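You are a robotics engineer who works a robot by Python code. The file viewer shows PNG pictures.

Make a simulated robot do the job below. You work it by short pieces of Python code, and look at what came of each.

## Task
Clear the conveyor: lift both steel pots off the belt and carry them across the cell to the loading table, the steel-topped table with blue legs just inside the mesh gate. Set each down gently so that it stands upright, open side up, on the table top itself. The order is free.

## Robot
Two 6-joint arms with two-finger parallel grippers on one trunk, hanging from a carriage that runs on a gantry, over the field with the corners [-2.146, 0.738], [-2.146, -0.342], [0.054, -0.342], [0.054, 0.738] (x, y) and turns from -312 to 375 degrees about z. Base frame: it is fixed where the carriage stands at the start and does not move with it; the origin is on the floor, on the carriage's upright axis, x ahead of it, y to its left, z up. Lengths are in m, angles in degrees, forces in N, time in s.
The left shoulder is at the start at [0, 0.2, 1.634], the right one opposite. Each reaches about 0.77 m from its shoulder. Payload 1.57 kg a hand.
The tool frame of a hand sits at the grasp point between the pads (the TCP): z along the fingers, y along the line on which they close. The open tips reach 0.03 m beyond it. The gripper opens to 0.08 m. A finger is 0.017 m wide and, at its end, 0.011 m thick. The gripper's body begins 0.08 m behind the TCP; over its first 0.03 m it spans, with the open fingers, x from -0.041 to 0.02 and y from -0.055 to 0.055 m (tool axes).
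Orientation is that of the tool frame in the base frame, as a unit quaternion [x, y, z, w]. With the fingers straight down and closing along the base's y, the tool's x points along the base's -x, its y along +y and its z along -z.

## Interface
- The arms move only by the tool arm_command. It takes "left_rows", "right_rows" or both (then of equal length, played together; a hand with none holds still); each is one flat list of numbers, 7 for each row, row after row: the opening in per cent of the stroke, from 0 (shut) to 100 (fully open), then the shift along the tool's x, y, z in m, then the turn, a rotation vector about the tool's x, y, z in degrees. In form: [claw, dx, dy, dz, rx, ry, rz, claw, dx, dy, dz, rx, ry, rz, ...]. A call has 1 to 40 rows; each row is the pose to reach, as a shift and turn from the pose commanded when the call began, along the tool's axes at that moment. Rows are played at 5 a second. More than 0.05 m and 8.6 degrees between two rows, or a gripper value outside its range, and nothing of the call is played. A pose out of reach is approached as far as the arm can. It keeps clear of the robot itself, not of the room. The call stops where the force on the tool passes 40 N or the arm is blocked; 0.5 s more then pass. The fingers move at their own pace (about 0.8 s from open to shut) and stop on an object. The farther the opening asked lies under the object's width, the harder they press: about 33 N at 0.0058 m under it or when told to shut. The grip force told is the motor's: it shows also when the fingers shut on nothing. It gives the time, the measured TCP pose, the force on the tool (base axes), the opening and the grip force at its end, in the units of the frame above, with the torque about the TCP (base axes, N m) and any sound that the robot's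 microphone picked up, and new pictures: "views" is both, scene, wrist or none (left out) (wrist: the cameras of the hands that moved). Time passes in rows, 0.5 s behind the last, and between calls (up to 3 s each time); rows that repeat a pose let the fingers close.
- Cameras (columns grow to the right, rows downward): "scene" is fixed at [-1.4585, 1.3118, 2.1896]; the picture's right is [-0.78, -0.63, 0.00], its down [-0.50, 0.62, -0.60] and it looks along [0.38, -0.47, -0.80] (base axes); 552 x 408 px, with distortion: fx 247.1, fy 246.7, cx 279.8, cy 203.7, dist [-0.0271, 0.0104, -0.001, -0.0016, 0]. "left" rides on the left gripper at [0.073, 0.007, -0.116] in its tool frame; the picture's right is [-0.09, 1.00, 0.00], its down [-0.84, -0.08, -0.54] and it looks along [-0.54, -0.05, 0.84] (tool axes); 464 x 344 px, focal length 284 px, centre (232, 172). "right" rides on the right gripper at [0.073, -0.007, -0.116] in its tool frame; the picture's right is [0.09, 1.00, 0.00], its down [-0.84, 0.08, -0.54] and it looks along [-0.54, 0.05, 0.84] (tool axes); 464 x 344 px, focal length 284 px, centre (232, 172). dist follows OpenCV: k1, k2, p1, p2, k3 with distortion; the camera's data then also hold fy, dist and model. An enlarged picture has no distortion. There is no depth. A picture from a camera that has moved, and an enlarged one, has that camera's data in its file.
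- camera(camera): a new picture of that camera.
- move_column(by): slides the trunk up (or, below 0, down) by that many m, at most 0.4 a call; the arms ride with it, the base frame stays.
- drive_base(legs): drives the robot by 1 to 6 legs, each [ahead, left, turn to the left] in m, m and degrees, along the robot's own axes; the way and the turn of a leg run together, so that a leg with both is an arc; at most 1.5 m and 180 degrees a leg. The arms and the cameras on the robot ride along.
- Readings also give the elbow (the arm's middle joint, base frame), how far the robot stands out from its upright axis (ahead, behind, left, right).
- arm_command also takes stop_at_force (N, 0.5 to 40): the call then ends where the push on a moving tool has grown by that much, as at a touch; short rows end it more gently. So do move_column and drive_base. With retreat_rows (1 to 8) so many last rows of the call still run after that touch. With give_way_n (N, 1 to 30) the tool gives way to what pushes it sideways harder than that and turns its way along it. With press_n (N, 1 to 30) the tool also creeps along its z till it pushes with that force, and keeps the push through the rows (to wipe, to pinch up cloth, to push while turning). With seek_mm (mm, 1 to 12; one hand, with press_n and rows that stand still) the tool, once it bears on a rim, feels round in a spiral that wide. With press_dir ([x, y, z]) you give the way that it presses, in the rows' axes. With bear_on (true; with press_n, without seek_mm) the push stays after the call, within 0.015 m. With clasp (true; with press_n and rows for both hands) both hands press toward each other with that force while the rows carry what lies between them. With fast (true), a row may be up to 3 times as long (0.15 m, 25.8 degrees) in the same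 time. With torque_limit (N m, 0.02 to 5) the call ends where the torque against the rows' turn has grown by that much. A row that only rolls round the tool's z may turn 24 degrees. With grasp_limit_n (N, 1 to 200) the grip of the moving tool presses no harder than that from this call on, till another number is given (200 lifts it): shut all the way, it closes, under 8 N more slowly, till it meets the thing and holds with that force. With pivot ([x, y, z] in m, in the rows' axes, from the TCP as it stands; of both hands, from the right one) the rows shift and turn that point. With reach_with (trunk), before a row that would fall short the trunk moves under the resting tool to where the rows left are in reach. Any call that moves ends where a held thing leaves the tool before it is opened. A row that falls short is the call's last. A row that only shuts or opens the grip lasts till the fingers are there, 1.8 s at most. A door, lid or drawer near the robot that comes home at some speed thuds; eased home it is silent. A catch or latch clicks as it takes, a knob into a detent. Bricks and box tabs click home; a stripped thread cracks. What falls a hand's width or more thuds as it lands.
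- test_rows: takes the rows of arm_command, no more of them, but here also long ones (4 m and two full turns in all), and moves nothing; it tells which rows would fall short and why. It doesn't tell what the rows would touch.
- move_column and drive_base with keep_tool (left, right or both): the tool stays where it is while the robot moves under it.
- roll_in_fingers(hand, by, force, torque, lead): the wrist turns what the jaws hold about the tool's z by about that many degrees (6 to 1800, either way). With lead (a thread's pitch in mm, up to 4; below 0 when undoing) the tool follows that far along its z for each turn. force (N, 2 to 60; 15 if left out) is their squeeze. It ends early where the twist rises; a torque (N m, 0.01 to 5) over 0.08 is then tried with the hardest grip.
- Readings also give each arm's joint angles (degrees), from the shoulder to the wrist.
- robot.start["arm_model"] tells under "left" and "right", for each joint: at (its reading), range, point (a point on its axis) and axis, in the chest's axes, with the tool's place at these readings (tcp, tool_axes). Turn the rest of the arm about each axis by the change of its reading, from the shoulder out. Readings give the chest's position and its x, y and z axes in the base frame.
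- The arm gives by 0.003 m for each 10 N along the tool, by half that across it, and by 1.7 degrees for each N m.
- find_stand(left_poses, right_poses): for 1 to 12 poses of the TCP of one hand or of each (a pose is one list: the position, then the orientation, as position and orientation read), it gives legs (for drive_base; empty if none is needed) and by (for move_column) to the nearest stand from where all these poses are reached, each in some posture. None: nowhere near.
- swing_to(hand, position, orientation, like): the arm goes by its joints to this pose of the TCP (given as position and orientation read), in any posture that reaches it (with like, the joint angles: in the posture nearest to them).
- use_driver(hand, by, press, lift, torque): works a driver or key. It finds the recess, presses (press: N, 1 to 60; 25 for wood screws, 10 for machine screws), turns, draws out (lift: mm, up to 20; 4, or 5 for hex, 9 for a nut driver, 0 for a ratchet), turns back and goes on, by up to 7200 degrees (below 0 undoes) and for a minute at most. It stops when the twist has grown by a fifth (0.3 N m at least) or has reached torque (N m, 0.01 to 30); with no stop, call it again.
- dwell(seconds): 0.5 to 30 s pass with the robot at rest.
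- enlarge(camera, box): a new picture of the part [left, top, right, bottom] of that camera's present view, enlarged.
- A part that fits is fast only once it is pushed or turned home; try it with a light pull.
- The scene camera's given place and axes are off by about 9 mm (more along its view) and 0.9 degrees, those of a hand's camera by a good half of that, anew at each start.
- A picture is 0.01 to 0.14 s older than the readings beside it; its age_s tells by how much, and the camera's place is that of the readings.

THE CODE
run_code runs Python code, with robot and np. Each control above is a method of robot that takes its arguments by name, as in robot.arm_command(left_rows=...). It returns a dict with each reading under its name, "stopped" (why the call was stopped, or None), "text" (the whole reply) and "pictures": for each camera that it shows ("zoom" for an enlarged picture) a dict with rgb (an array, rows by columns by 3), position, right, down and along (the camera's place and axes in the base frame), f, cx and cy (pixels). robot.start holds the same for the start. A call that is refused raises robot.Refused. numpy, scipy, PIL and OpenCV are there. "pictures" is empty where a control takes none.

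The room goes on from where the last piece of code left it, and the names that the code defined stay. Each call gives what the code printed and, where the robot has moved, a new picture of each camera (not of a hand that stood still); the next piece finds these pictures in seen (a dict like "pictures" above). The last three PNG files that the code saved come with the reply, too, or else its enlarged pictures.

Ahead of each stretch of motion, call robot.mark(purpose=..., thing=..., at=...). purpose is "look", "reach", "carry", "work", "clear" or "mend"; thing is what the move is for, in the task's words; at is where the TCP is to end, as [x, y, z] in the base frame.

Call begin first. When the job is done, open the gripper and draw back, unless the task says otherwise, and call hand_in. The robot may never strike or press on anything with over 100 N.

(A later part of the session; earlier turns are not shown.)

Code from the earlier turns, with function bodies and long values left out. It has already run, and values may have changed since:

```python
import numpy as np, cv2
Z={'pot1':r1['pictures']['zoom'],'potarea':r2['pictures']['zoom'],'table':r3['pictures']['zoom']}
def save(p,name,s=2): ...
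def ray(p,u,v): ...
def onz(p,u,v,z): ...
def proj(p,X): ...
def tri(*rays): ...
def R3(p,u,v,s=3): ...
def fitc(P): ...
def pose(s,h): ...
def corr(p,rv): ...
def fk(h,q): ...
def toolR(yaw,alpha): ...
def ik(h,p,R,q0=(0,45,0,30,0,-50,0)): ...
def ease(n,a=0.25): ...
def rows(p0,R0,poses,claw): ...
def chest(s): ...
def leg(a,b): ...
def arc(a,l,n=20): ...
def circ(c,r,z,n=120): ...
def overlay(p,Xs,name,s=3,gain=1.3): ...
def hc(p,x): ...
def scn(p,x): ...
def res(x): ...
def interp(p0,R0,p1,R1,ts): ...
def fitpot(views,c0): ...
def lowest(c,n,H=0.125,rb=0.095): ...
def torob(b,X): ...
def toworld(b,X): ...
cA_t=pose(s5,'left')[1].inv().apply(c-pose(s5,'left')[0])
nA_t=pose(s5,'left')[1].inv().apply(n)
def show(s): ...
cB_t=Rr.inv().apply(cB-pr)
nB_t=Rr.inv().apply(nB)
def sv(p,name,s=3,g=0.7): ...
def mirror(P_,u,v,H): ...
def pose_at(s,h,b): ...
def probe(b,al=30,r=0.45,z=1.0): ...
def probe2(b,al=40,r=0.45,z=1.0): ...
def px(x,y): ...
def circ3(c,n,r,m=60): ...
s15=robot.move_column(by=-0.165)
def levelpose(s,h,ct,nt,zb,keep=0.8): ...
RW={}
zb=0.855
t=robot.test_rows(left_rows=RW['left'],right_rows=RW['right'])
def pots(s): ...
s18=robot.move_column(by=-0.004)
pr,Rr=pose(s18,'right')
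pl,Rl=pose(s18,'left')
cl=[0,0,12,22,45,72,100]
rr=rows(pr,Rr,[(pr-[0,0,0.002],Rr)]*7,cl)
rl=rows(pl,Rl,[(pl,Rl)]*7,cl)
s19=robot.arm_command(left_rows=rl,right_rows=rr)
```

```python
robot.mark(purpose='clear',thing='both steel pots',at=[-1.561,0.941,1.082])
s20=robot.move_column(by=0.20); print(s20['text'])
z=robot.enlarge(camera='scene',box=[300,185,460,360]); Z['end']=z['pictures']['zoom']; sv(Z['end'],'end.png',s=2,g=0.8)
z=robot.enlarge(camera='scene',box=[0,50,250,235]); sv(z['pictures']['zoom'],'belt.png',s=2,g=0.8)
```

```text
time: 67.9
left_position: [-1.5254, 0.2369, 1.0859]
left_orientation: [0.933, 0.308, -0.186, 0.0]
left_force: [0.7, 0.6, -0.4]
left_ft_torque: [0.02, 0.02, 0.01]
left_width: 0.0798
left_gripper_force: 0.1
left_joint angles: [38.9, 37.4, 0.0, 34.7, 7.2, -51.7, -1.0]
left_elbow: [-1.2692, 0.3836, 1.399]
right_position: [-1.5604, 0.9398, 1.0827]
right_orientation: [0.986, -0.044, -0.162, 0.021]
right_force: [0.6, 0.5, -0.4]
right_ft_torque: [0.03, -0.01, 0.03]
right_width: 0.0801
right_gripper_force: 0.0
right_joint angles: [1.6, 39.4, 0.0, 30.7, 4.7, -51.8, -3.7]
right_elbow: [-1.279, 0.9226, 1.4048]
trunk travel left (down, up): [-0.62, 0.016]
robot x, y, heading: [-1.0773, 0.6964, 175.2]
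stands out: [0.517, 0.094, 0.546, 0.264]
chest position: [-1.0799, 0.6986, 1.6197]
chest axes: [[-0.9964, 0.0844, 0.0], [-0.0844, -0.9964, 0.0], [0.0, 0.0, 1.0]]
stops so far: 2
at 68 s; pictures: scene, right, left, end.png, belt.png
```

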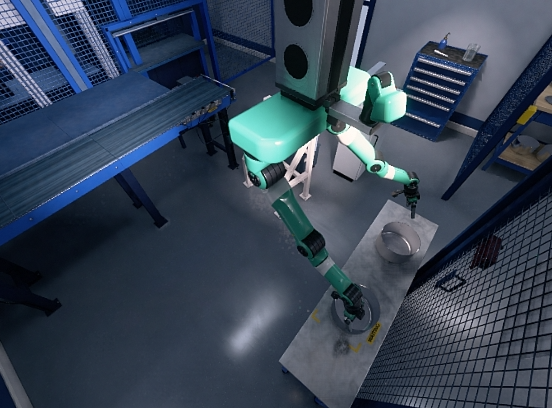

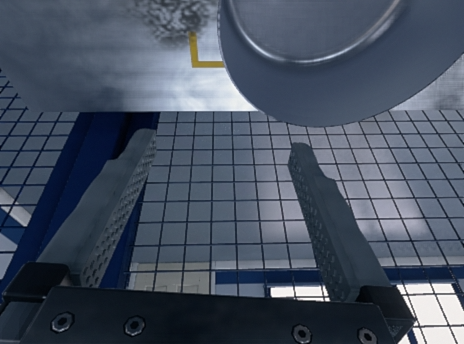

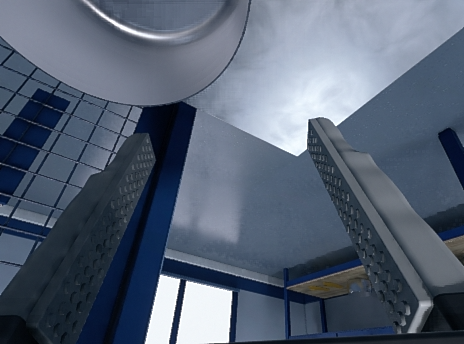

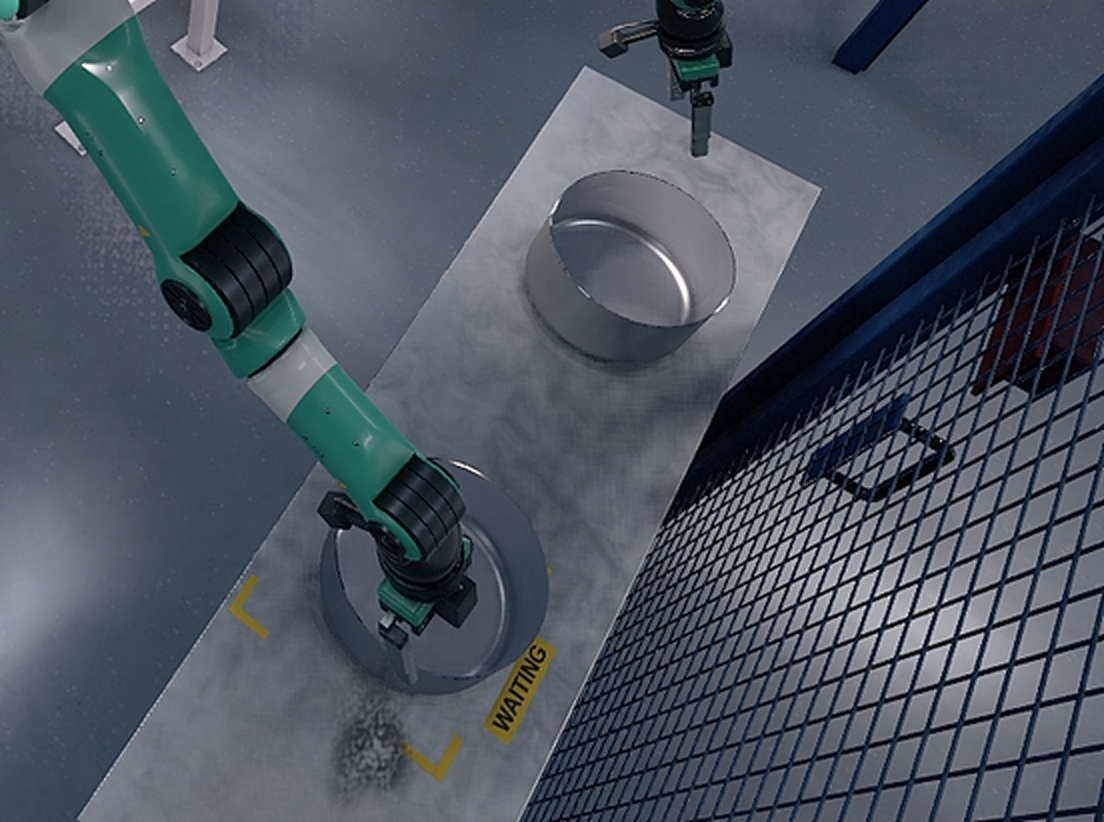

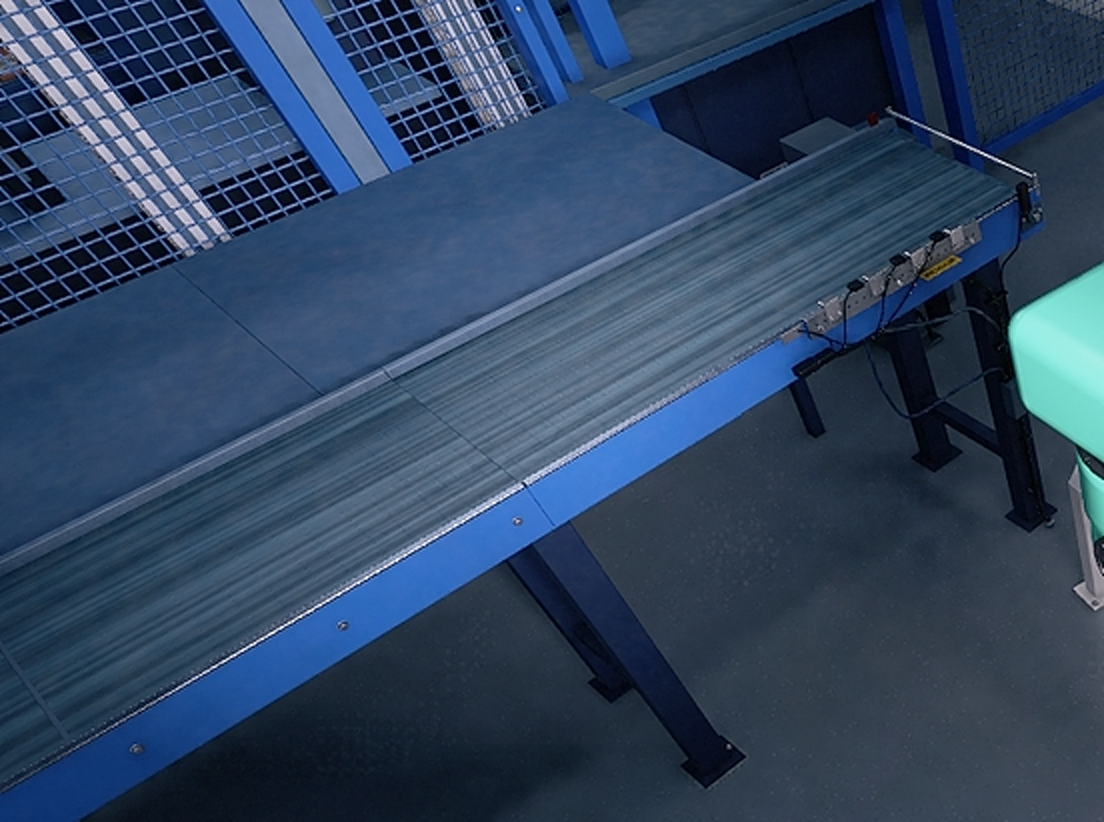

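Request:
hand_in()

```text
Handed in.
```

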